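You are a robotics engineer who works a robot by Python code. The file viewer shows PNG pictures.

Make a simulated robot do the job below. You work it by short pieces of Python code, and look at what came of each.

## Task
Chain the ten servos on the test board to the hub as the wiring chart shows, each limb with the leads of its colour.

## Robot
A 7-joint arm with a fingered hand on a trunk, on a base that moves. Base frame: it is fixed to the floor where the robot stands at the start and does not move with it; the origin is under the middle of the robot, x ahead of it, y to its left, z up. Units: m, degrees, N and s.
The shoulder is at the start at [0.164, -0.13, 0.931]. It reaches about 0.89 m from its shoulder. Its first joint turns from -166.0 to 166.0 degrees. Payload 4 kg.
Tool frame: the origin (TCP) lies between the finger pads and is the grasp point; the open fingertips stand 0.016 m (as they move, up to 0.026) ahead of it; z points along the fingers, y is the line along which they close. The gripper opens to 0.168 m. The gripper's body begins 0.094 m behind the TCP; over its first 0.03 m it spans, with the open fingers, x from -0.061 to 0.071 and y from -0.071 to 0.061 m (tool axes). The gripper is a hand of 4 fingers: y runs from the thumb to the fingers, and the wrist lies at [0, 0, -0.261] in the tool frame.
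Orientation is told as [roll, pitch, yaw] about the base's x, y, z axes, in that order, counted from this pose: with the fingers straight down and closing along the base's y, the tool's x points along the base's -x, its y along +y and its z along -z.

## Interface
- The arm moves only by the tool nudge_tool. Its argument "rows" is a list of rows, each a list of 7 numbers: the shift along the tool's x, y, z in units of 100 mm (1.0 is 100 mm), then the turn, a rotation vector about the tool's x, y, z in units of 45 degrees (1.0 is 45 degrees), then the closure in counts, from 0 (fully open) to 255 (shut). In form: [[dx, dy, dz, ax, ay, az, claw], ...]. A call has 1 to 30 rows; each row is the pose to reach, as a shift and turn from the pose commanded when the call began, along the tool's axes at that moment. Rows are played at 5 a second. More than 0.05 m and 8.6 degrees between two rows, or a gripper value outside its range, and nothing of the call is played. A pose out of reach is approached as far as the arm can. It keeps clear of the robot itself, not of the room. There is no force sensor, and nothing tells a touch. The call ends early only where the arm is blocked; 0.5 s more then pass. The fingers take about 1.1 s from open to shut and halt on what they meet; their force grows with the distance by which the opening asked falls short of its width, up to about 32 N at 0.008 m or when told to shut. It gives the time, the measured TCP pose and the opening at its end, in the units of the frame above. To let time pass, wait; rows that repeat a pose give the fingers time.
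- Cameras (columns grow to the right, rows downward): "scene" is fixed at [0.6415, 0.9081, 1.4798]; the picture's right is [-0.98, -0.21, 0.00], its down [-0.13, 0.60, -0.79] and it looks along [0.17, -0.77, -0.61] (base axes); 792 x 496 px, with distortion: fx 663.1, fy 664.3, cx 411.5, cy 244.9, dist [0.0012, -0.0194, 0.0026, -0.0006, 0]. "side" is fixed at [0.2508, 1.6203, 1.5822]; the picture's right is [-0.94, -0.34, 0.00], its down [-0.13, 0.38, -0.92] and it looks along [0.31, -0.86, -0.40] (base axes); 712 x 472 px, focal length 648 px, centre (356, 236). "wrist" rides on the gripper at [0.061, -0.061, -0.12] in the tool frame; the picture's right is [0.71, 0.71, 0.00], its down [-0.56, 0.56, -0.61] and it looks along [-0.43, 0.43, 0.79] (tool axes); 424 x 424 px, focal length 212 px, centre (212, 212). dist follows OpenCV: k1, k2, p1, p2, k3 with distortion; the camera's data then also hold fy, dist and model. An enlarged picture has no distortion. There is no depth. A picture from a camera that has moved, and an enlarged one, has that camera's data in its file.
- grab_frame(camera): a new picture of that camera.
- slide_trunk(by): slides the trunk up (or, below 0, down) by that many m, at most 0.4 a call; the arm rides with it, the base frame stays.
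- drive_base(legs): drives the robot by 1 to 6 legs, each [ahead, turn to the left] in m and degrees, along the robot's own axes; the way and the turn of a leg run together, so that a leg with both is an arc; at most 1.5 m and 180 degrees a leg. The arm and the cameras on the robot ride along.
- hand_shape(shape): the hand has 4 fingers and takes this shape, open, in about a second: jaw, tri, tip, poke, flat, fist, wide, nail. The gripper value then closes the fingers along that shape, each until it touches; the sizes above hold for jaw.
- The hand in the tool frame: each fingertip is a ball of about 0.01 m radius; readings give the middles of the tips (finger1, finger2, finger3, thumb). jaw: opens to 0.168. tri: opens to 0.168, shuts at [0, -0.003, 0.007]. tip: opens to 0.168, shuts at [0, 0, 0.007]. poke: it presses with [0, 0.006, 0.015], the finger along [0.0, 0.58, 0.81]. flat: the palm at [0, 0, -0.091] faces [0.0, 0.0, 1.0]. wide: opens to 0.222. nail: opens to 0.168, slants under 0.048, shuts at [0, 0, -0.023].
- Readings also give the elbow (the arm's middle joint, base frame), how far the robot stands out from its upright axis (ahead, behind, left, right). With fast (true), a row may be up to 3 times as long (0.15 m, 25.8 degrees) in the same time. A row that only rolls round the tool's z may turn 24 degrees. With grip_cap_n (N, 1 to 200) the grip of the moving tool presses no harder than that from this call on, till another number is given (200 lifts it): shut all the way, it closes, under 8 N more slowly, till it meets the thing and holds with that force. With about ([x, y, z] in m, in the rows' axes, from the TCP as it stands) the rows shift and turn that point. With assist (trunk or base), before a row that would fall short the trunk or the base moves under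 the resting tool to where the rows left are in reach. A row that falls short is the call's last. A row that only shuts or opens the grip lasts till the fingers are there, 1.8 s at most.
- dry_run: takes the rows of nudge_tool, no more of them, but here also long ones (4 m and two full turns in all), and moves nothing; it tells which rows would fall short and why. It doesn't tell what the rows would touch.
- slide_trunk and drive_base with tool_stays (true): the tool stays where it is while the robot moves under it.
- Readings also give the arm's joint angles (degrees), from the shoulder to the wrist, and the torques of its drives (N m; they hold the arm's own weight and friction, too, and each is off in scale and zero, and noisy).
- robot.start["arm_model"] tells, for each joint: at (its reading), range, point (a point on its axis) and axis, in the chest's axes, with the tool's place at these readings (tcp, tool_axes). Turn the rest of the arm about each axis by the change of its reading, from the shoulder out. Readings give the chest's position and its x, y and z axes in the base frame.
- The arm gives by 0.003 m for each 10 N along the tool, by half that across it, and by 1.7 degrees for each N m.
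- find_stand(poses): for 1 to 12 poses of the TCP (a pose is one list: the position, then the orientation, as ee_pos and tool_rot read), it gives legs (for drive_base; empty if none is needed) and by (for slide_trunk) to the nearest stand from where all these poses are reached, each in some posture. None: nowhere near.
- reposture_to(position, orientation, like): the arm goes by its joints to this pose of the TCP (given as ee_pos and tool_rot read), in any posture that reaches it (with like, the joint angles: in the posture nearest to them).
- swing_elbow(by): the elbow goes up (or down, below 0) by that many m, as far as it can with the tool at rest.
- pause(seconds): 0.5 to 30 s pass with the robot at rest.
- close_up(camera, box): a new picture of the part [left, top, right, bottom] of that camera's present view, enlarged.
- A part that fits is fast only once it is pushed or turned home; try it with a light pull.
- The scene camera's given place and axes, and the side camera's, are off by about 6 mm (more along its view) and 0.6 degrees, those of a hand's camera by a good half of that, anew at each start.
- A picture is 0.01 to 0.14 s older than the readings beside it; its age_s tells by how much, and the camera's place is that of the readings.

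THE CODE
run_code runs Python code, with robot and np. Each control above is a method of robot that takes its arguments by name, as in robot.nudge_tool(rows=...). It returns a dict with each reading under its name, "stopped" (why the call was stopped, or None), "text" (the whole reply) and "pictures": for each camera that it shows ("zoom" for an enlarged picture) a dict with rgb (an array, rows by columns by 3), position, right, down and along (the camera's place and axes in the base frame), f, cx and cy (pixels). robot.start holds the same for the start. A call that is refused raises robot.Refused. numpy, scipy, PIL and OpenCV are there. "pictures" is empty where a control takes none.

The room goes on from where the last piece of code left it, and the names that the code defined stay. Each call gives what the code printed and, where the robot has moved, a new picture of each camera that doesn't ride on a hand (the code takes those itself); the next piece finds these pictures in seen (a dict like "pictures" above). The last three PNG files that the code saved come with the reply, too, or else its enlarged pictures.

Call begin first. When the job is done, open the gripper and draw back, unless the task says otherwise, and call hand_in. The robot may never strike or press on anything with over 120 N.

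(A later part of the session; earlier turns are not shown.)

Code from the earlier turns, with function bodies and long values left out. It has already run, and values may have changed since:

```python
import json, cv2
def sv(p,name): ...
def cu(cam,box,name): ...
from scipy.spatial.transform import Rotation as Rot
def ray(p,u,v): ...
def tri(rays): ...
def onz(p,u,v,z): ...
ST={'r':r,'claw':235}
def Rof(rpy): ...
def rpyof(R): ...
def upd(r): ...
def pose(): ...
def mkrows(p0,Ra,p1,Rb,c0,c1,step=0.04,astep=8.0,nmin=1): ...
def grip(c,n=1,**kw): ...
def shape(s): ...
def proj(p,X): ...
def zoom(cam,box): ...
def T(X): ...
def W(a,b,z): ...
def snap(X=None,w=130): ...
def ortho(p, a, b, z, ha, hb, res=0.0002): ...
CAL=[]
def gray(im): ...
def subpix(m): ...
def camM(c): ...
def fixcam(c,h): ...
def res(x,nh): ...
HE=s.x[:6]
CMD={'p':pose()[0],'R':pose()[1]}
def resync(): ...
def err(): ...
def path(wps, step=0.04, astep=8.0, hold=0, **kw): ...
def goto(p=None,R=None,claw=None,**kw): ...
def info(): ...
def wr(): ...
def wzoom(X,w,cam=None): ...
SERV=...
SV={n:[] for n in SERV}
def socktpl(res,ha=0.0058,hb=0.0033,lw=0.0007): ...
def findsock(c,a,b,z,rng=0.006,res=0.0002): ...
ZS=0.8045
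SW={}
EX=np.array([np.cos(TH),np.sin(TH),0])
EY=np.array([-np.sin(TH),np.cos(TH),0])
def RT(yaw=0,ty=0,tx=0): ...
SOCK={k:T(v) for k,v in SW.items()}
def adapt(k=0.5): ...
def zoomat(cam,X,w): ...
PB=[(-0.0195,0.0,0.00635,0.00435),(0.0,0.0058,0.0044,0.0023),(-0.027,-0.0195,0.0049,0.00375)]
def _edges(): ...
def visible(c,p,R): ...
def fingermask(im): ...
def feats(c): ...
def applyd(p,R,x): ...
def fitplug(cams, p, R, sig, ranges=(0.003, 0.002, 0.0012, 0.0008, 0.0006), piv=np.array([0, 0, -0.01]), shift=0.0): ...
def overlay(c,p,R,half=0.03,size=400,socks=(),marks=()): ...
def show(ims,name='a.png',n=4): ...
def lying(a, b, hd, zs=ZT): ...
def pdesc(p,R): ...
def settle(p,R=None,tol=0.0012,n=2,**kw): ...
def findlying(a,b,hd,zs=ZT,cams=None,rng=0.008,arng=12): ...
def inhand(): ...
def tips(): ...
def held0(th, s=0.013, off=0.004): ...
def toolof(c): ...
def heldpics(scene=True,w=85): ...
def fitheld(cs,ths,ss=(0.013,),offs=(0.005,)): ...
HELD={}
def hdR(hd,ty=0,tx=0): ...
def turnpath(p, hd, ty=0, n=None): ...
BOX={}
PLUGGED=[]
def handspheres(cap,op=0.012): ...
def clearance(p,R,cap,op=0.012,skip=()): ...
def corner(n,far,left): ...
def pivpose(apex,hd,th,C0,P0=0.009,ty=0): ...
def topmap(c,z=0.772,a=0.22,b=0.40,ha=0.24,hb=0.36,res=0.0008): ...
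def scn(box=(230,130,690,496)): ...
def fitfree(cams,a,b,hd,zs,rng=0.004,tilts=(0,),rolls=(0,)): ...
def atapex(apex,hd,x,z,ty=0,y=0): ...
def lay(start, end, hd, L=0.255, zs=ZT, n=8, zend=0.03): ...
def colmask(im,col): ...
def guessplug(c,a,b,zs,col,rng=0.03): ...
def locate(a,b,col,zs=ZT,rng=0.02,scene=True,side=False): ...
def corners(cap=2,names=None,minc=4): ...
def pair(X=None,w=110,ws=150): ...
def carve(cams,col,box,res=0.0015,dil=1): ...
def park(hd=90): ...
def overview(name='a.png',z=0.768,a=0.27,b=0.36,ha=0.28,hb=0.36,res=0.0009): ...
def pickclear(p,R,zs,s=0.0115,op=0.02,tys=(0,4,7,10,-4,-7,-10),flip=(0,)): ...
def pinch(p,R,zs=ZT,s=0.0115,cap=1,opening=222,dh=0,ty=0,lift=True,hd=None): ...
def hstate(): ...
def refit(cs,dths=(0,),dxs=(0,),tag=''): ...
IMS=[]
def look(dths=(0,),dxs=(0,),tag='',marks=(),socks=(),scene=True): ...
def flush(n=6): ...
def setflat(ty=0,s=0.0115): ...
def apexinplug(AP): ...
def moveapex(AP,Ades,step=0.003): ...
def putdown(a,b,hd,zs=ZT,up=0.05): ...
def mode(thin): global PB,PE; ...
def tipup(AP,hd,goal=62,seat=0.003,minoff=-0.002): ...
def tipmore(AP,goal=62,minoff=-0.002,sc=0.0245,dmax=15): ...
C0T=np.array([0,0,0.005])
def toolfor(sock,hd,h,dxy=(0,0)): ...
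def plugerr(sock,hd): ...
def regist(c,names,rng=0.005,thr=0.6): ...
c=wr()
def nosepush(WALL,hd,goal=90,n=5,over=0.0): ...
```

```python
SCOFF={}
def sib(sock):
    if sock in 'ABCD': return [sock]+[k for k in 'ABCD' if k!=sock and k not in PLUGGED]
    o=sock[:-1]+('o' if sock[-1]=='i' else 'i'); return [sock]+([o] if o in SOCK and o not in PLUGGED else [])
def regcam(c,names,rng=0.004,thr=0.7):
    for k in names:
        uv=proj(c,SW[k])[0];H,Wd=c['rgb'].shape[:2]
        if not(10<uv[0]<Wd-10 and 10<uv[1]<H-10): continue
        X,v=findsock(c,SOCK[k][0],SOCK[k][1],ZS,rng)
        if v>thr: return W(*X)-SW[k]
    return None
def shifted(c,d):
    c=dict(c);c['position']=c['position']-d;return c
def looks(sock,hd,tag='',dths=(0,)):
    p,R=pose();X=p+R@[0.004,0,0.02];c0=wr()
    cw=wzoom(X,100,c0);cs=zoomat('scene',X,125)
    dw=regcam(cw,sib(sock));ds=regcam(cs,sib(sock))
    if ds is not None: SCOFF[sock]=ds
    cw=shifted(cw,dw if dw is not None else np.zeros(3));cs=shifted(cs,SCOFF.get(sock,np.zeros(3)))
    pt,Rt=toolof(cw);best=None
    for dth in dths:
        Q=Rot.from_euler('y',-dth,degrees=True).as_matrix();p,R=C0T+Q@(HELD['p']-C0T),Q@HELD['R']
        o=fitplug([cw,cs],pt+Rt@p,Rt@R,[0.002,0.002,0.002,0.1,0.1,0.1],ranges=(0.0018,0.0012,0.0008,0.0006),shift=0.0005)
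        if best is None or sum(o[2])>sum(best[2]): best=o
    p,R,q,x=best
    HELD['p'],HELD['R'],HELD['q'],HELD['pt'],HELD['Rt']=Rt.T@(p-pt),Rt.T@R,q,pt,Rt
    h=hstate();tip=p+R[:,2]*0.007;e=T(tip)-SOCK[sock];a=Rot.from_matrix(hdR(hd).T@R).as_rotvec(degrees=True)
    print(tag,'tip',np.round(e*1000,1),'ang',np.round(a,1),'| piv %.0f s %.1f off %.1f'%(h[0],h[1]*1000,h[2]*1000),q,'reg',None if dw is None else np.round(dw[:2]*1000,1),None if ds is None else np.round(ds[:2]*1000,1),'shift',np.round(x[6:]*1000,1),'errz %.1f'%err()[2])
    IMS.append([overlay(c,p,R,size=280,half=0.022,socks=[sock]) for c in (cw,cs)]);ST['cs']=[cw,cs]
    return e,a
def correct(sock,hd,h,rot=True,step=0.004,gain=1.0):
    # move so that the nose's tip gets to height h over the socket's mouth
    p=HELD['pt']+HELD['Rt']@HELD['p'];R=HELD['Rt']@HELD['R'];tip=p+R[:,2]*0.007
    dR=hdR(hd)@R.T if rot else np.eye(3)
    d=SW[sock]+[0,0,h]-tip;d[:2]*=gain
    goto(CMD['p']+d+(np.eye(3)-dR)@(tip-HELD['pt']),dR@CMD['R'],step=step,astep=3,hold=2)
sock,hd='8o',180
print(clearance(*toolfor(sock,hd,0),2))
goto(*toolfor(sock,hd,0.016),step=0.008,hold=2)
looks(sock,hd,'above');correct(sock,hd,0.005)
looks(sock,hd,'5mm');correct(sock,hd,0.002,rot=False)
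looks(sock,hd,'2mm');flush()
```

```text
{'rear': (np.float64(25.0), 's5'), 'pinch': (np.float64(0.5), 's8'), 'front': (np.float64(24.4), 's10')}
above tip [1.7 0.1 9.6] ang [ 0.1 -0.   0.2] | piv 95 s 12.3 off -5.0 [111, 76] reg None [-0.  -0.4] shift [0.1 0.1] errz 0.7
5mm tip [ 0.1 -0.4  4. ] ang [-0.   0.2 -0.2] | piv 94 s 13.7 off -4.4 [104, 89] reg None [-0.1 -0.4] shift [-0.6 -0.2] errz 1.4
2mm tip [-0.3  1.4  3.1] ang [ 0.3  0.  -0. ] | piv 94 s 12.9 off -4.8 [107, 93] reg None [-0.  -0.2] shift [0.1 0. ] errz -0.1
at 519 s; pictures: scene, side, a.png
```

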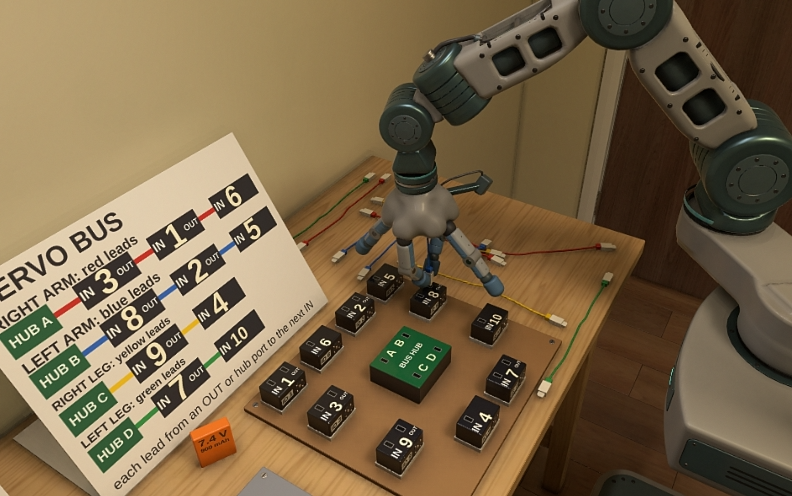

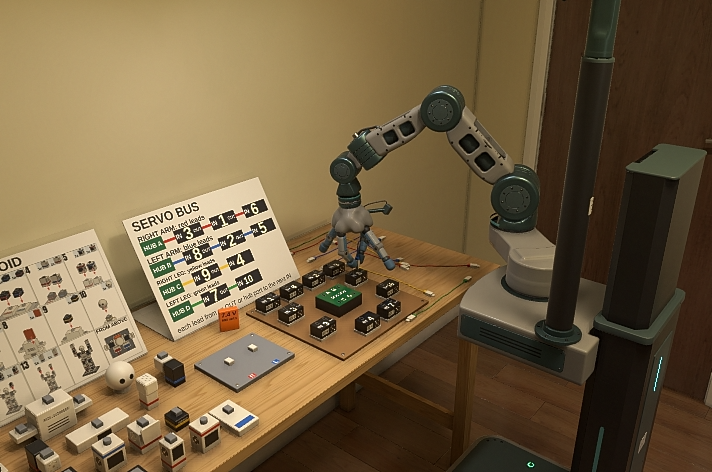

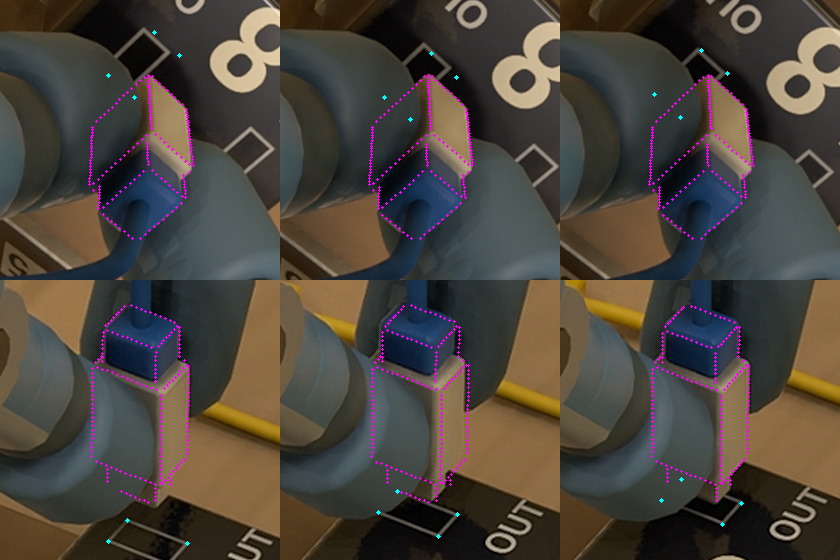

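```python
RR=0.0002
def ink(im):
    g=im.min(2).astype(np.float32);g=cv2.GaussianBlur(g,(0,0),0.8)
    o=cv2.morphologyEx(g,cv2.MORPH_OPEN,np.ones((21,21),np.uint8))
    return np.clip((g-o-8)/40,0,1)
REF={}
for n in list(SERV)+['hub']:
    a0,a1,b0,b1,_=BOX['hub' if n=='hub' else 's'+n];ca,cb,ha,hb=(a0+a1)/2,(b0+b1)/2,(a1-a0)/2-0.0016,(b1-b0)/2-0.0016
    ha,hb=round(ha/RR)*RR,round(hb/RR)*RR
    if n=='hub': c=fixcam(CAL[0],HE);names=list('ABCD')
    else: c=SV[n][1];names=[k for k in (n+'i',n+'o') if k in SOCK]
    d=np.mean([W(*findsock(c,*SOCK[k],0.004)[0])-SW[k] for k in names],0)
    t=ink(ortho(shifted(c,d),ca,cb,ZS,ha+0.004,hb+0.004,RR))[20:-20,20:-20];t=t-cv2.GaussianBlur(t,(0,0),4)
    REF[n]=(ca,cb,ha,hb,t)
def regcam(c,sock,rng=0.004):
    n='hub' if sock in 'ABCD' else sock[:-1];ca,cb,ha,hb,t=REF[n]
    g=ink(ortho(c,ca,cb,ZS,ha+rng,hb+rng,RR))
    m=cv2.matchTemplate(g,t,cv2.TM_CCORR);x,y,v=subpix(m);v/=(t*t).sum()
    k=rng/RR
    if v<0.08 or min(x,y)<1 or max(x,y)>2*k-1: return None
    ST['regv']=v
    return -(y-k)*RR*EX-(x-k)*RR*EY
def looks(sock,hd,tag='',dths=(0,)):
    p,R=pose();X=p+R@[0.006,0,0.02];c0=wr()
    cw=wzoom(X,105,c0);cs=zoomat('scene',X,125)
    dw=regcam(cw,sock);ds=regcam(cs,sock,0.003)
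    if ds is not None: SCOFF[sock]=ds
    cw=shifted(cw,dw if dw is not None else np.zeros(3));cs=shifted(cs,SCOFF.get(sock,np.zeros(3)))
    pt,Rt=toolof(cw);best=None
    for dth in dths:
        Q=Rot.from_euler('y',-dth,degrees=True).as_matrix();p,R=C0T+Q@(HELD['p']-C0T),Q@HELD['R']
        o=fitplug([cw,cs],pt+Rt@p,Rt@R,[0.002,0.002,0.002,0.1,0.1,0.1],ranges=(0.0018,0.0012,0.0008,0.0006),shift=0.0004)
        if best is None or sum(o[2])>sum(best[2]): best=o
    p,R,q,x=best
    HELD['p'],HELD['R'],HELD['q'],HELD['pt'],HELD['Rt']=Rt.T@(p-pt),Rt.T@R,q,pt,Rt
    h=hstate();tip=p+R[:,2]*0.007;e=T(tip)-SOCK[sock];a=Rot.from_matrix(hdR(hd).T@R).as_rotvec(degrees=True)
    f=lambda d: None if d is None else np.round(np.array([d@EX,d@EY])*1000,1)
    print(tag,'tip',np.round(e*1000,1),'ang',np.round(a,1),'| piv %.0f s %.1f off %.1f'%(h[0],h[1]*1000,h[2]*1000),q,'reg',f(dw),f(ds),'sh',np.round(x[6:]*1000,1),'errz %.1f'%err()[2])
    IMS.append([overlay(c,p,R,size=280,half=0.022,socks=[sock]) for c in (cw,cs)]);ST['cs']=[cw,cs]
    return e,a
e,a=looks(sock,hd,'now')
for i in range(3):
    if np.abs(e[:2]).max()<0.0005 and e[2]<0.0028: break
    correct(sock,hd,0.0015,rot=False,gain=0.8);e,a=looks(sock,hd,'fix')
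flush()
```

```text
now tip [-0.8  1.9  3.6] ang [ 0.1 -0.1 -0.1] | piv 95 s 12.5 off -4.9 [105, 83] reg [ 0.4 -0.6] [ 0.  -0.2] sh [-0.2 -0.1] errz -0.1
fix tip [-0.6 -0.3  1.2] ang [ 0.3 -0.2 -0.1] | piv 95 s 11.7 off -5.2 [107, 93] reg [-1.3 -1.5] [ 0.  -0.2] sh [-0.2 -0.3] errz 0.2
fix tip [0.1 0.1 1.9] ang [ 0.2 -0.4  0.1] | piv 95 s 10.9 off -5.5 [106, 92] reg [ 0.5 -3.1] [ 0.  -0.2] sh [-0.2 -0.3] errz 1.0
at 521 s; pictures: scene, side, a.png
```

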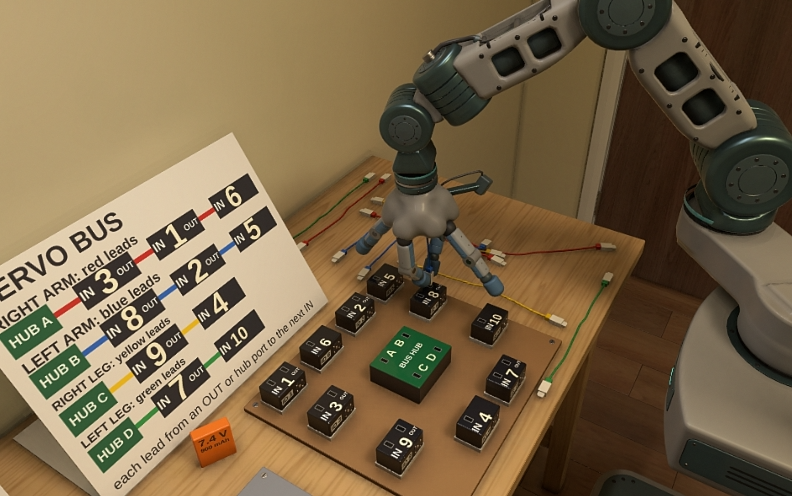

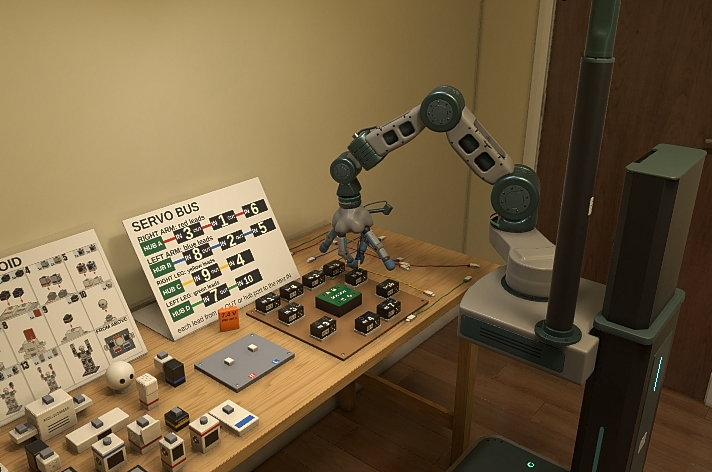

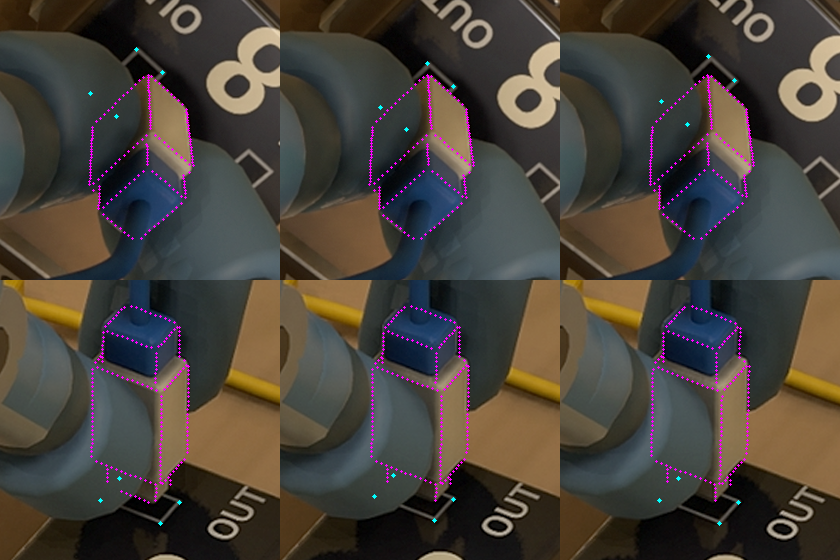

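```python
for dz in (0.004,0.0025,0.0025):
    goto(CMD['p']-[0,0,dz],step=0.0015,hold=2);e,a=looks(sock,hd,'down');print('    ',tips(),ST['r']['joint torques'][2:4])
    if np.abs(a).max()>12: break
flush()
```

```text
down tip [-0.4 -0.4 -0.5] ang [1.8 3.4 0.4] | piv 91 s 10.5 off -5.4 [101, 112] reg [ 0.6 -0.5] [-0.1 -0.1] sh [-0.4 -0.3] errz 2.1
     w 1.4 side x 116 z -6.4 | f2 [-0.1 10.1  5.8] th [-0.3 -9.3  6. ] [-15.81, -3.73]
down tip [-0.1 -0.3 -4.8] ang [ 4.4  6.6 -0. ] | piv 88 s 11.3 off -4.3 [68, 75] reg [-0.2 -2. ] [ 0.  -0.2] sh [0.5 0.3] errz 0.9
     w 1.4 side x 116 z -6.4 | f2 [-0.1 10.1  5.8] th [-0.3 -9.3  6. ] [-16.45, -4.12]
down tip [-0.3 -0.  -7. ] ang [1.9 7.4 0.3] | piv 87 s 11.8 off -3.4 [51, 57] reg [ 0.2 -1.3] [-0.  -0.1] sh [-0. -0.] errz 1.0
     w 1.4 side x 116 z -6.4 | f2 [-0.1 10.1  5.8] th [-0.3 -9.3  6. ] [-15.06, -3.91]
at 524 s; pictures: scene, side, a.png
```

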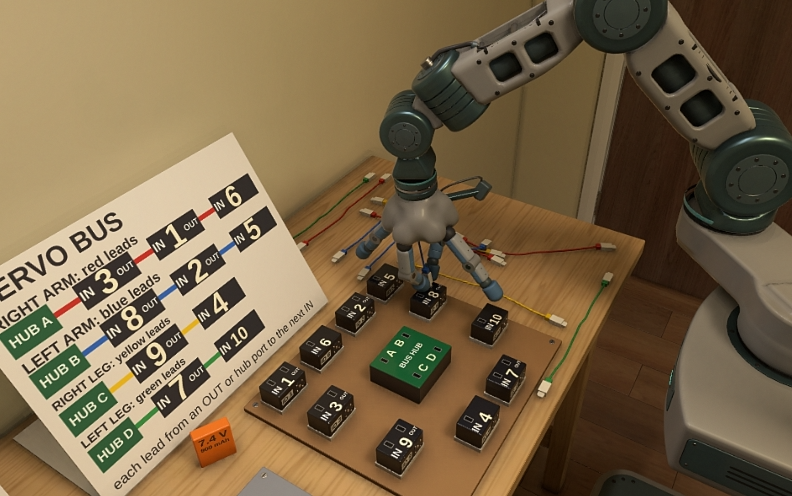

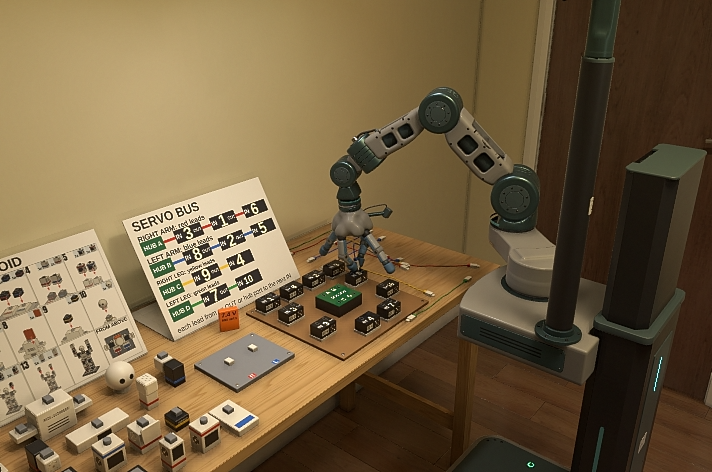

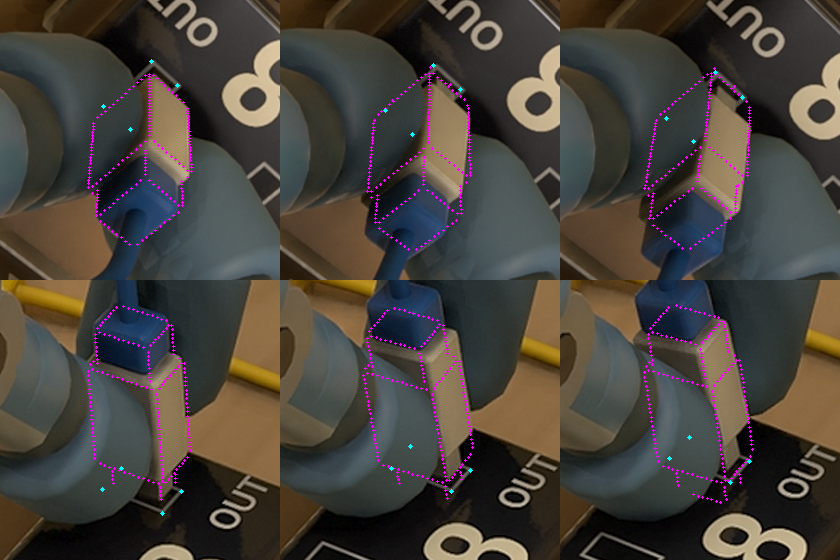

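```python
def looks(sock,hd,tag='',dths=(0,),dzs=(0,),size=280):
    p,R=pose();X=p+R@[0.006,0,0.02];c0=wr()
    cw=wzoom(X,105,c0);cs=zoomat('scene',X,125)
    dw=regcam(cw,sock);ds=regcam(cs,sock,0.003)
    if ds is not None: SCOFF[sock]=ds
    cw=shifted(cw,dw if dw is not None else np.zeros(3));cs=shifted(cs,SCOFF.get(sock,np.zeros(3)))
    pt,Rt=toolof(cw);best=None
    for dth in dths:
      for dz in dzs:
        Q=Rot.from_euler('y',-dth,degrees=True).as_matrix();p,R=C0T+Q@(HELD['p']-C0T),Q@HELD['R'];p=p-R[:,2]*dz
        o=fitplug([cw,cs],pt+Rt@p,Rt@R,[0.002,0.002,0.002,0.1,0.1,0.1],ranges=(0.0018,0.0012,0.0008,0.0006),shift=0.0004)
        if best is None or sum(o[2])>sum(best[2]): best=o
    p,R,q,x=best
    HELD['p'],HELD['R'],HELD['q'],HELD['pt'],HELD['Rt']=Rt.T@(p-pt),Rt.T@R,q,pt,Rt
    h=hstate();tip=p+R[:,2]*0.007;e=T(tip)-SOCK[sock];a=Rot.from_matrix(hdR(hd).T@R).as_rotvec(degrees=True)
    f=lambda d: None if d is None else np.round(np.array([d@EX,d@EY])*1000,1)
    print(tag,'tip',np.round(e*1000,1),'ang',np.round(a,1),'| piv %.0f s %.1f off %.1f'%(h[0],h[1]*1000,h[2]*1000),q,'reg',f(dw),f(ds),'errz %.1f'%err()[2])
    IMS.append([overlay(c,p,R,size=size,half=0.022,socks=[sock]) for c in (cw,cs)]);ST['cs']=[cw,cs]
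    return e,a
e,a=looks(sock,hd,'refit',dths=(0,-8),dzs=(0.002,0.004,0.006,0.008),size=500)
show(IMS[-1]+[cv2.resize(zoomat('side',SW[sock]+[0,0,0.01],50)['rgb'][:,120:592],(500,500))]);IMS.clear()
```

```text
refit tip [-0.6  0.3 -1.1] ang [ 1.8 12.2 -0.8] | piv 82 s 6.3 off -3.3 [85, 83] reg [ 0.2 -1.3] [-0.  -0.1] errz 1.0
at 524 s; pictures: a.png
```

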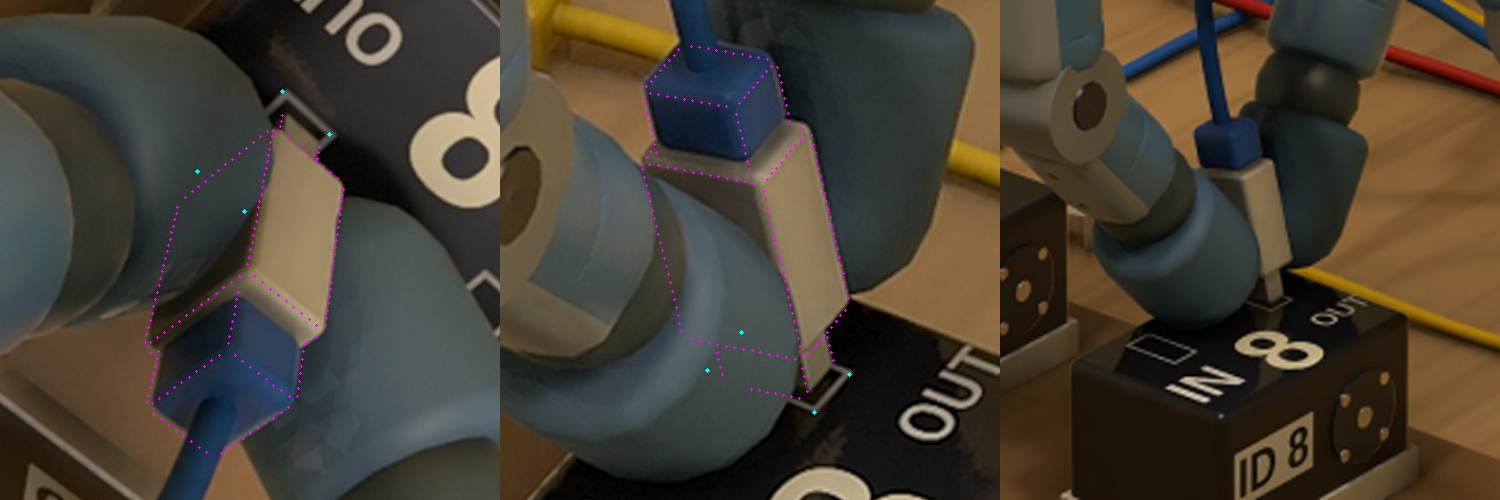

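```python
for i in range(2):
    goto(CMD['p']+CMD['R']@[0.0016,0,0],step=0.001,hold=2);e,a=looks(sock,hd,'fwd',dths=(0,6),dzs=(0,-0.002),size=400)
    if a[1]<2: break
flush()
```

```text
fwd tip [-0.5 -0.1 -1.1] ang [ 2.8  5.8 -1. ] | piv 89 s 7.3 off -2.6 [91, 97] reg [ 1.4 -1.7] [ 0.  -0.2] errz -0.5
fwd tip [-0.6 -0.1 -1.3] ang [ 3.5 -0.3 -0.5] | piv 95 s 6.3 off -2.8 [95, 93] reg [-0.5 -1.4] [-0.  -0.2] errz 2.7
at 526 s; pictures: scene, side, a.png
```

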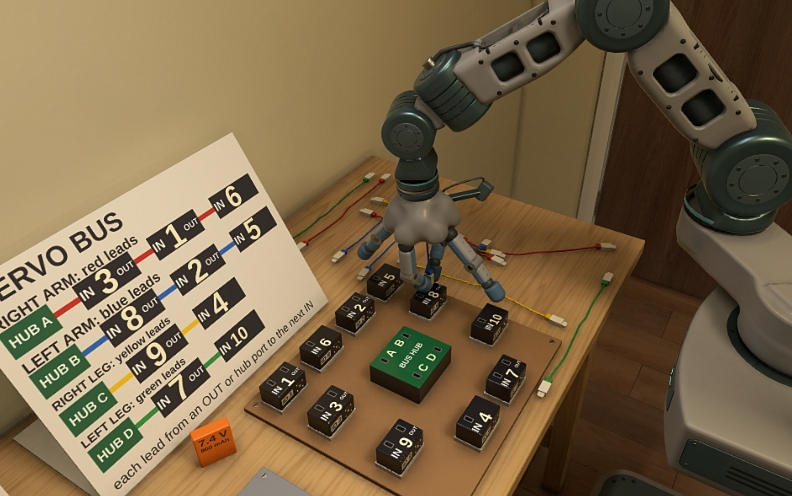

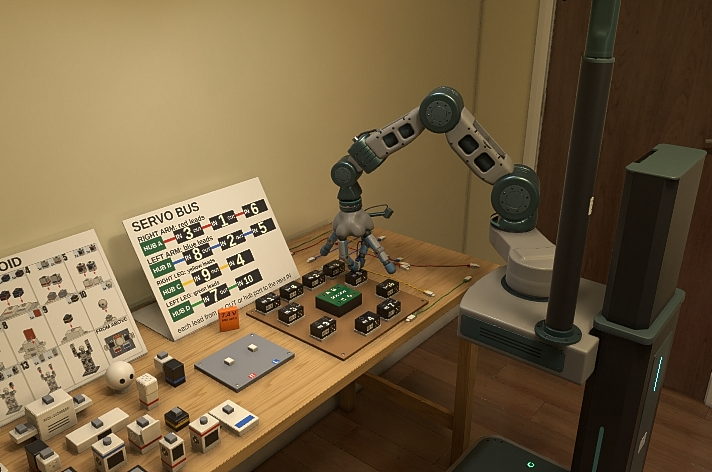

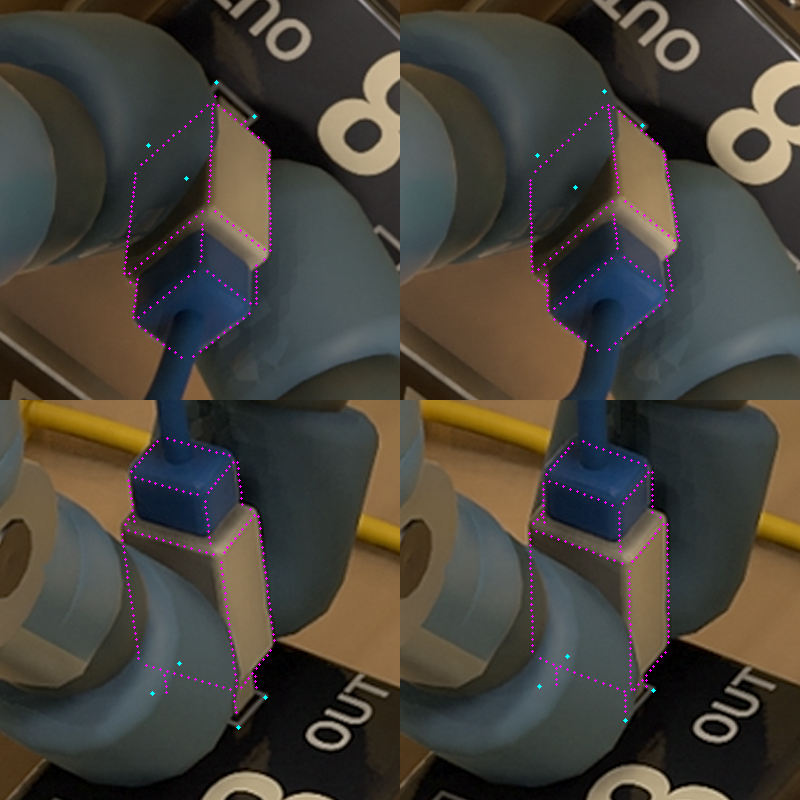

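```python
grip(242,1);print(tips())
e,a=looks(sock,hd,'open',dths=(0,-10,-20,10),dzs=(0,-0.003),size=400);flush()
```

```text
w 7.6 side x 116 z -6.4 | f2 [ 0.2 12.3  6.8] th [ -0.1 -11.7   7. ]
open tip [-4.5  0.9 -2.1] ang [-3.1 18.4 -6.6] | piv 76 s 8.3 off -1.9 [58, 42] reg [-0.6 -1.3] [-0.  -0.1] errz 2.5
at 527 s; pictures: scene, side, a.png
```

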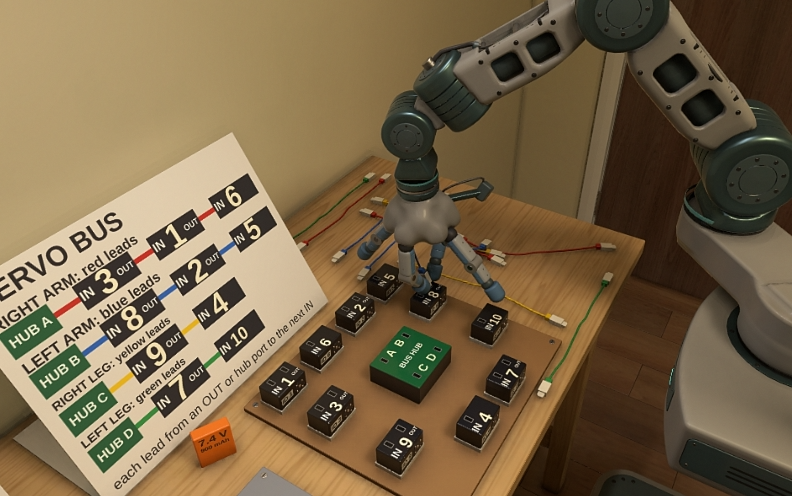

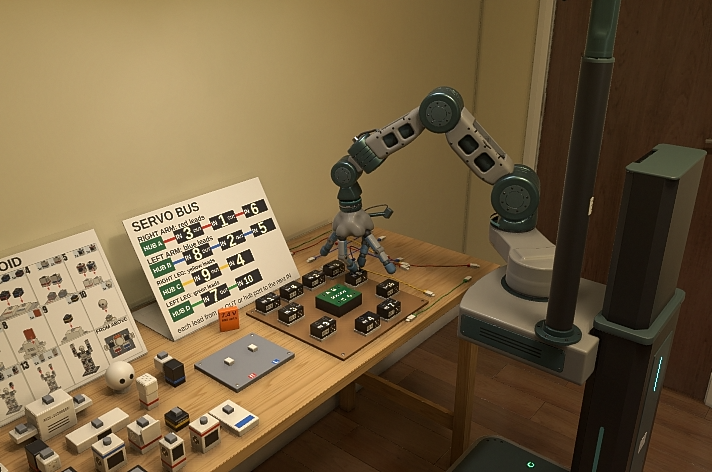

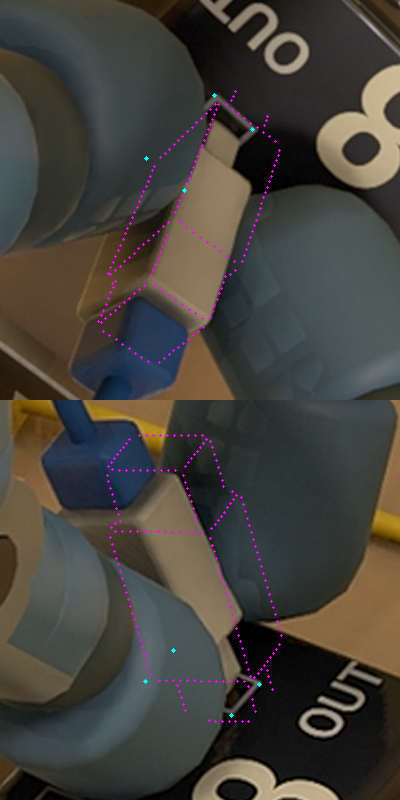

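```python
def fitinsock(sock,hd,tys=(0,),txs=(0,),depths=(0.001,),cams=None,size=400):
    if cams is None:
        c0=wr();X=SW[sock]+[0,0,0.012];cw=wzoom(X,105,c0);cs=zoomat('scene',X,125)
        dw=regcam(cw,sock);cams=[shifted(cw,dw if dw is not None else np.zeros(3)),shifted(cs,SCOFF.get(sock,np.zeros(3)))]
    best=None
    for ty in tys:
        for tx in txs:
            for dp in depths:
                R=hdR(hd,ty,tx);p=SW[sock]-[0,0,dp]-R[:,2]*0.007
                o=fitplug(cams,p,R,[0.0015,0.0015,0.002,0.1,0.1,0.1],ranges=(0.0018,0.0012,0.0008,0.0006),shift=0.0004,piv=np.array([0,0,0.007]))
                if best is None or sum(o[2])>sum(best[2]): best=o
    p,R,q,x=best;pt,Rt=toolof(cams[0])
    HELD['p'],HELD['R'],HELD['q'],HELD['pt'],HELD['Rt']=Rt.T@(p-pt),Rt.T@R,q,pt,Rt
    e=T(p+R[:,2]*0.007)-SOCK[sock];a=Rot.from_matrix(hdR(hd).T@R).as_rotvec(degrees=True);h=hstate()
    print('insock tip',np.round(e*1000,1),'ang',np.round(a,1),'| piv %.0f s %.1f off %.1f y %.1f'%(h[0],h[1]*1000,h[2]*1000,h[5]*1000),q)
    IMS.append([overlay(c,p,R,size=size,half=0.022,socks=[sock]) for c in cams]);return p,R
p,R=fitinsock(sock,hd,tys=(15,22,29,36),txs=(-8,0,8))
d=(p-R[:,2]*0.013)-(HELD['pt']+HELD['Rt']@C0T);print(CMD['R'].T@d)
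if sum(HELD['q'])>140:
    goto(CMD['p']+d,step=0.002,hold=1)
    grip(255,2,grip_cap_n=2);print(tips());grip(255,3,grip_cap_n=8);print(tips())
    p,R=fitinsock(sock,hd,tys=(15,22,29,36),txs=(-4,4))
flush()
```

```text
insock tip [-0.6  0.3 -1.1] ang [ 2.7 24.5  0.5] | piv 70 s 6.0 off 2.9 y -0.1 [92, 81]
[-0.0051  0.     -0.0056]
w 7.9 side x 117 z -7.2 | f2 [-0.3 11.6  5.9] th [ -0.5 -12.    6.2]
w 8.6 side x 104 z 1.5 | f2 [-0.1 10.7  5. ] th [  0.1 -11.1   5.4]
insock tip [-0.8  0.3  1.4] ang [ 1.5 37.6 -3.2] | piv 57 s 9.6 off 2.2 y 0.7 [80, 72]
at 530 s; pictures: scene, side, a.png
```

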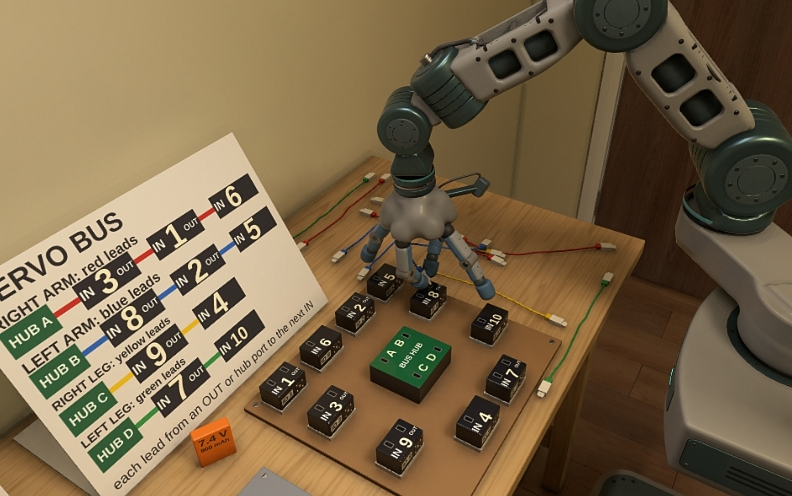

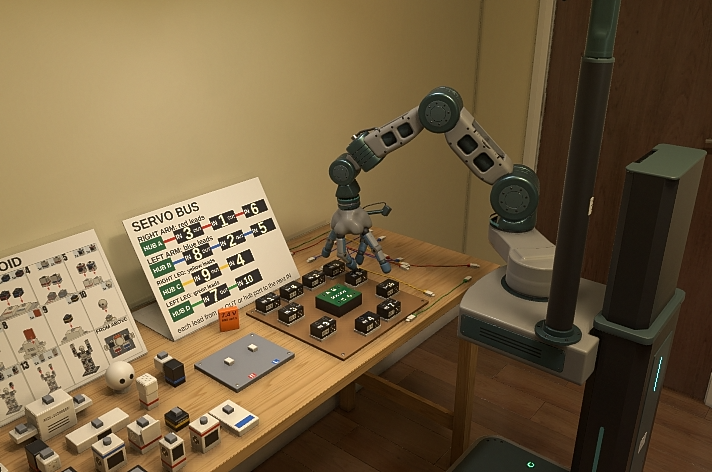

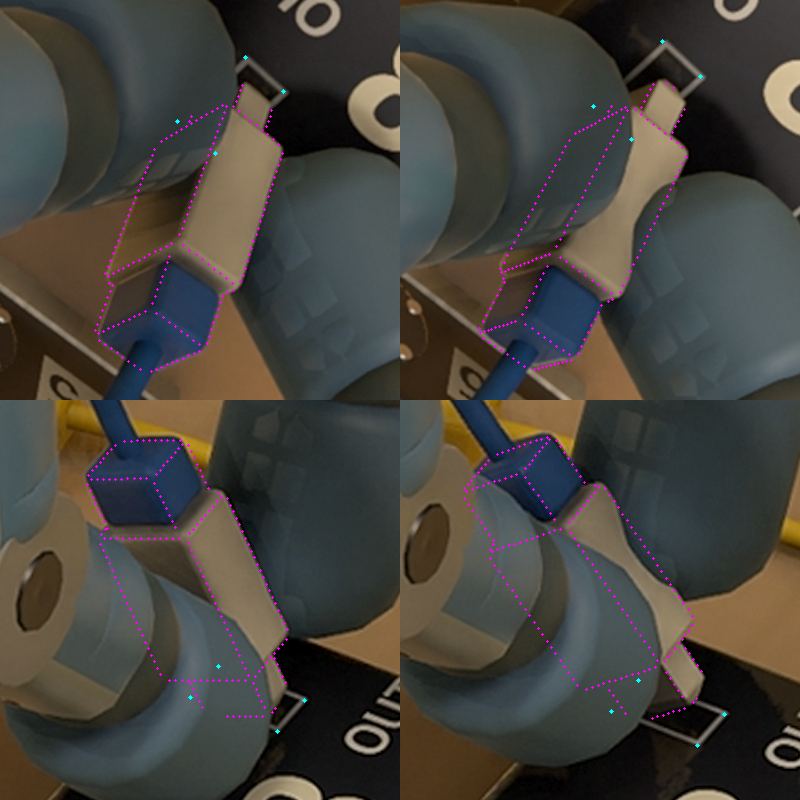

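```python
goto(CMD['p']+[0,0,0.008],step=0.004,grip_cap_n=3,hold=2);print(tips())
look(tag='free')
try: nosepush(W(BOX['s8'][1],0.372,ZS),180,goal=92,n=6)
finally: flush()
```

```text
w 7.5 side x 109 z -0.3 | f2 [ 0.2 12.3  6.2] th [  0.5 -11.7   5.9]
free piv 55.3 s 10.9 off 3.4 lean 2.0 twist -4.1 y 0.3 [93, 84] w 7.5
wall piv 56.2 s 11.0 off 3.8 lean 2.0 twist -0.3 y 0.3 [94, 66] w 7.2
push piv 76.2 s 11.3 off 4.3 lean 1.2 twist -1.3 y 0.0 [81, 57] w 7.3
push piv 97.1 s 11.0 off 4.3 lean 2.0 twist -3.3 y 0.2 [63, 64] w 7.3
after piv 90.4 s 11.1 off 4.2 lean 1.1 twist -2.3 y 0.4 [68, 36] w 7.3
at 538 s; pictures: scene, side, a.png
```

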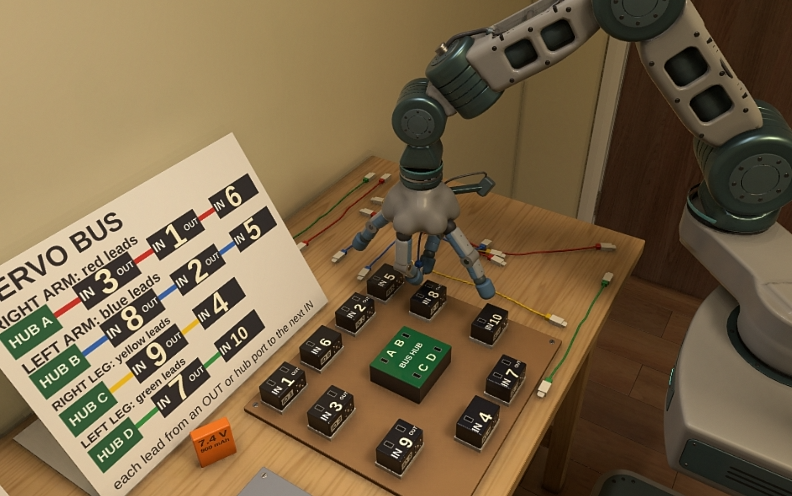

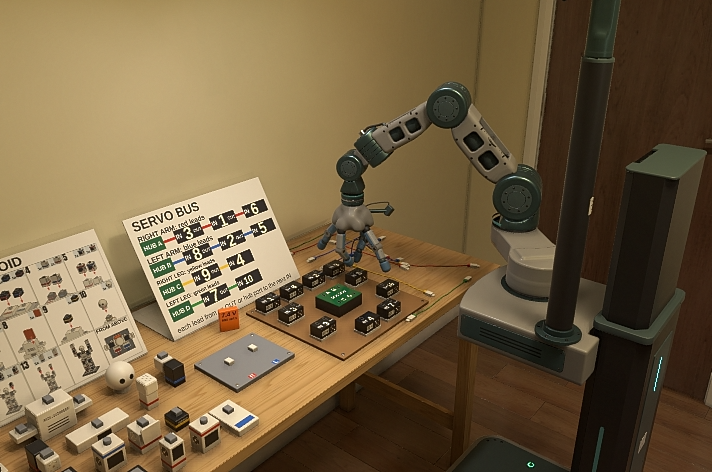

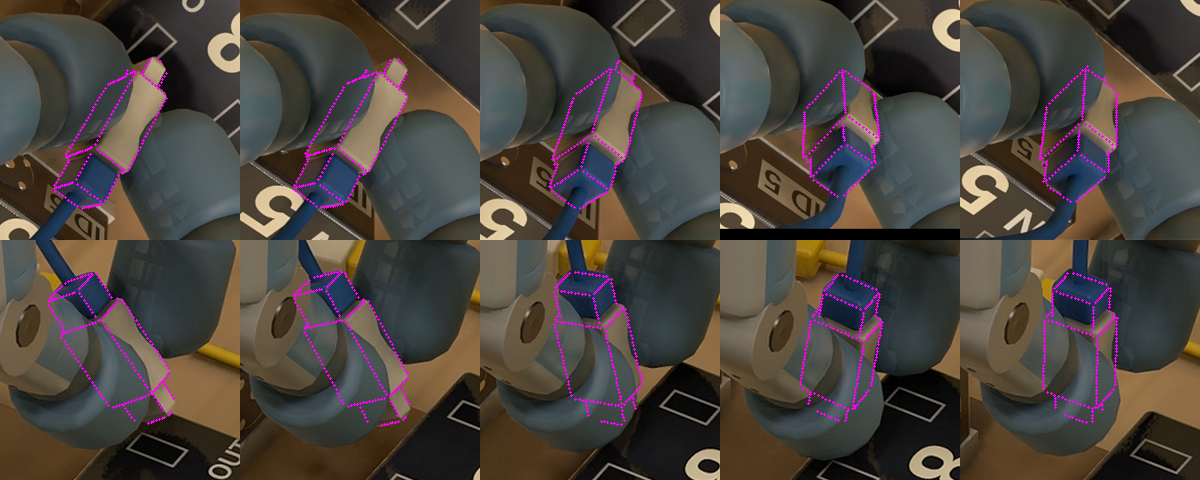

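```python
grip(255,4,grip_cap_n=10);print(tips())
goto(CMD['p']+[0,0,0.01],hdR(140),hold=1);look(tag='side')
goto(*toolfor(sock,hd,0.014),step=0.008,hold=2)
print(clearance(*toolfor(sock,hd,0),5))
looks(sock,hd,'above',size=240);correct(sock,hd,0.003)
e,a=looks(sock,hd,'3mm',size=240)
for i in range(3):
    if np.abs(e[:2]).max()<0.0005 and e[2]<0.0028: break
    correct(sock,hd,0.0015,rot=False,gain=0.8);e,a=looks(sock,hd,'fix',size=240)
flush()
```

```text
w 7.7 side x 99 z 3.4 | f2 [-0.3 10.8  5.4] th [ 0.1 -9.3  5.1]
side piv 90.6 s 9.8 off 3.9 lean -1.5 twist -0.6 y -0.0 [56, 77] w 7.7
{'rear': (np.float64(1.2), 's5'), 'pinch': (np.float64(-0.2), 's8'), 'front': (np.float64(2.4), 's10')}
above tip [0.8 0.9 6.4] ang [-1.8 -0.4 -1.8] | piv 91 s 9.9 off 3.5 [79, 44] reg [-0.2 -0.9] [ 0.  -0.2] errz -1.0
3mm tip [-0.2 -0.5  3.1] ang [2.8 0.6 1.9] | piv 90 s 10.1 off 3.4 [67, 50] reg [-0.5 -1.9] [-0.  -0.2] errz -0.1
fix tip [-0.4 -1.2  1.3] ang [3.4 1.2 3.1] | piv 90 s 10.6 off 3.5 [70, 50] reg [-0. -1.] [-0.1 -0.1] errz -0.6
fix tip [0.2 0.8 1.4] ang [ 3.7 -0.9  0.9] | piv 92 s 10.7 off 3.7 [79, 55] reg [ 0.3 -1.8] [-0.  -0.2] errz -0.2
fix tip [0.2 0.6 1.4] ang [ 4.1 -1.1 -0.4] | piv 92 s 10.7 off 3.7 [83, 54] reg [ 0.5 -1.8] [-0.  -0.2] errz -0.2
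at 546 s; pictures: scene, side, a.png
```

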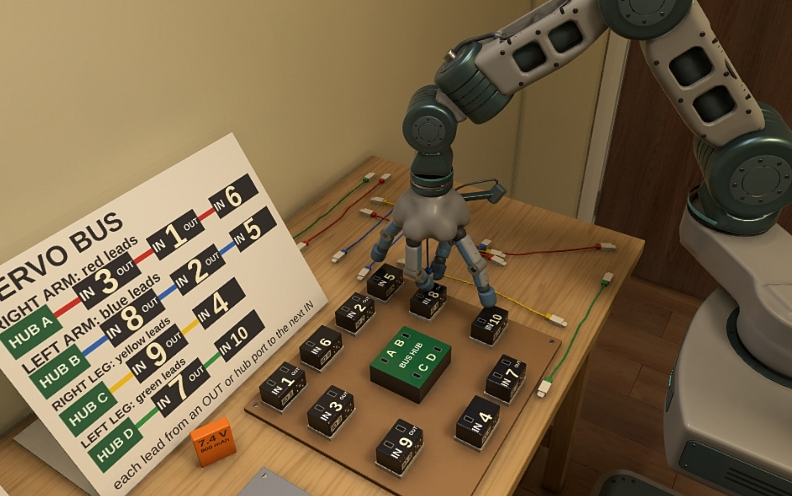

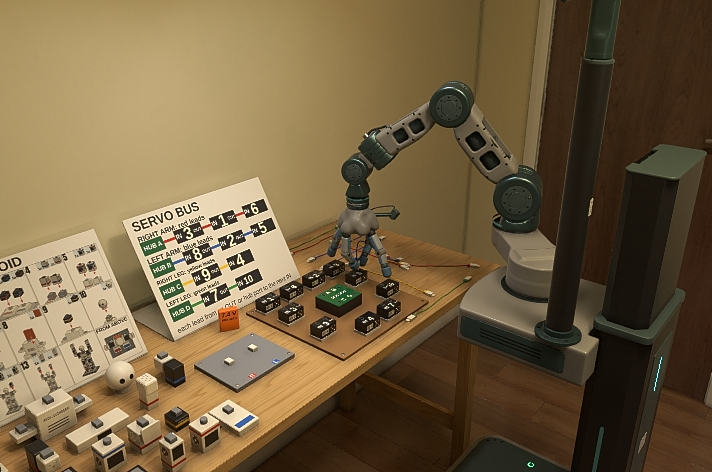

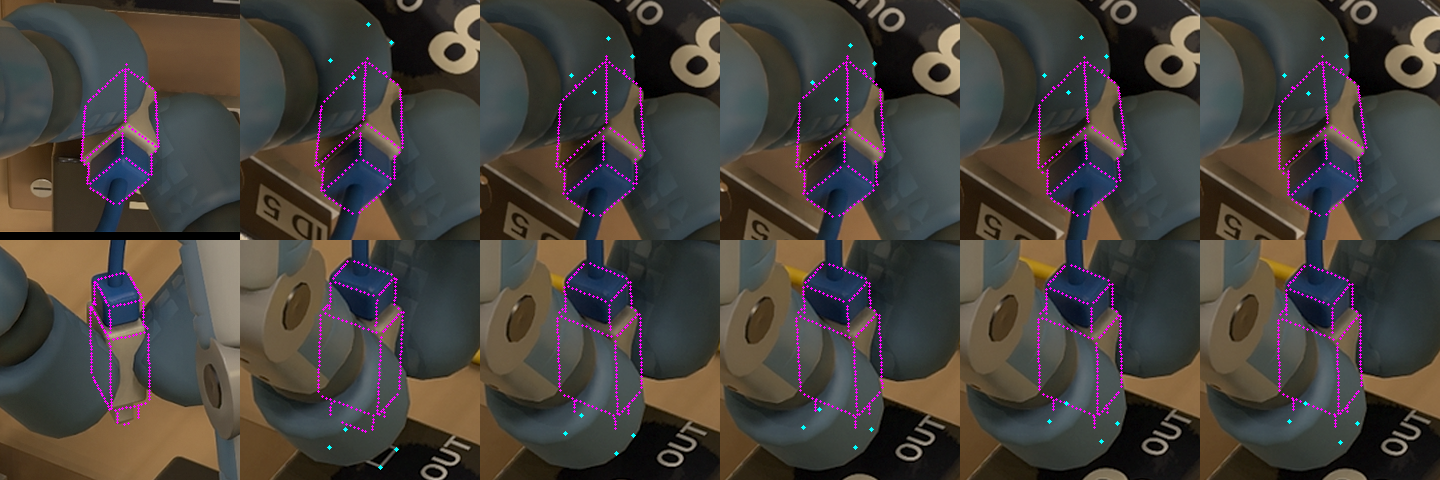

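```python
def looks(sock,hd,tag='',dths=(0,),dzs=(0,),size=240,asig=0.1):
    p,R=pose();X=p+R@[0.006,0,0.02];c0=wr()
    cw=wzoom(X,105,c0);cs=zoomat('scene',X,125)
    dw=regcam(cw,sock);ds=regcam(cs,sock,0.003)
    if ds is not None: SCOFF[sock]=ds
    cw=shifted(cw,dw if dw is not None else np.zeros(3));cs=shifted(cs,SCOFF.get(sock,np.zeros(3)))
    pt,Rt=toolof(cw);best=None
    for dth in dths:
      for dz in dzs:
        Q=Rot.from_euler('y',-dth,degrees=True).as_matrix();p,R=C0T+Q@(HELD['p']-C0T),Q@HELD['R'];p=p-R[:,2]*dz
        o=fitplug([cw,cs],pt+Rt@p,Rt@R,[0.002,0.002,0.002]+[asig]*3,ranges=(0.0018,0.0012,0.0008,0.0006),shift=0.0004)
        if best is None or sum(o[2])>sum(best[2]): best=o
    p,R,q,x=best
    HELD['p'],HELD['R'],HELD['q'],HELD['pt'],HELD['Rt']=Rt.T@(p-pt),Rt.T@R,q,pt,Rt
    h=hstate();tip=p+R[:,2]*0.007;e=T(tip)-SOCK[sock];a=Rot.from_matrix(hdR(hd).T@R).as_rotvec(degrees=True)
    f=lambda d: None if d is None else np.round(np.array([d@EX,d@EY])*1000,1)
    print(tag,'tip',np.round(e*1000,1),'ang',np.round(a,1),'| piv %.0f s %.1f off %.1f'%(h[0],h[1]*1000,h[2]*1000),q,'reg',f(dw),f(ds),'errz %.1f'%err()[2])
    IMS.append([overlay(c,p,R,size=size,half=0.022,socks=[sock]) for c in (cw,cs)]);ST['cs']=[cw,cs]
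    return e,a
goto(CMD['p']+[0,0,0.008],step=0.004)
Rs=[]
for h_ in (148,138):
    goto(None,hdR(h_),hold=2);looks(sock,h_,'side',dths=(0,4,-4));Rs.append(HELD['R']);print(np.round(hstate()[3:5],1))
HELD['R']=Rot.from_matrix(Rs).mean().as_matrix()
goto(*toolfor(sock,hd,0.012),step=0.008,hold=2)
e,a=looks(sock,hd,'above',asig=0.001)
for i in range(4):
    if np.abs(e[:2]).max()<0.0005 and e[2]<0.0028: break
    correct(sock,hd,0.0015,rot=False,gain=0.8);e,a=looks(sock,hd,'fix',asig=0.001)
flush()
```

```text
side tip [-0.4 -1.6  9.6] ang [ 2.2 -1.6  0.5] | piv 92 s 9.9 off 3.4 [59, 79] reg [ 0.  -0.8] [ 0.  -0.2] errz -1.0
[-2.2  0.3]
side tip [-1.2 -1.4 10.3] ang [-0.6  0.2  0.1] | piv 90 s 9.2 off 3.2 [57, 82] reg [-0.6 -1.1] [ 0.  -0.2] errz -0.3
[ 0.5 -0.1]
above tip [1.3 2.1 3.4] ang [-0.1 -0.2 -0. ] | piv 91 s 10.7 off 3.7 [77, 54] reg [ 0.9 -1.6] [-0.  -0.1] errz -1.0
fix tip [0.7 0.  1.1] ang [-0.1 -0.1 -0. ] | piv 91 s 10.9 off 3.8 [81, 51] reg [ 0.2 -1.2] [-0.  -0.2] errz -0.4
fix tip [0.5 0.1 2. ] ang [-0.1 -0.1  0. ] | piv 91 s 10.7 off 3.7 [81, 54] reg [ 0.1 -1.5] [-0.  -0.1] errz -1.2
at 553 s; pictures: scene, side, a.png
```

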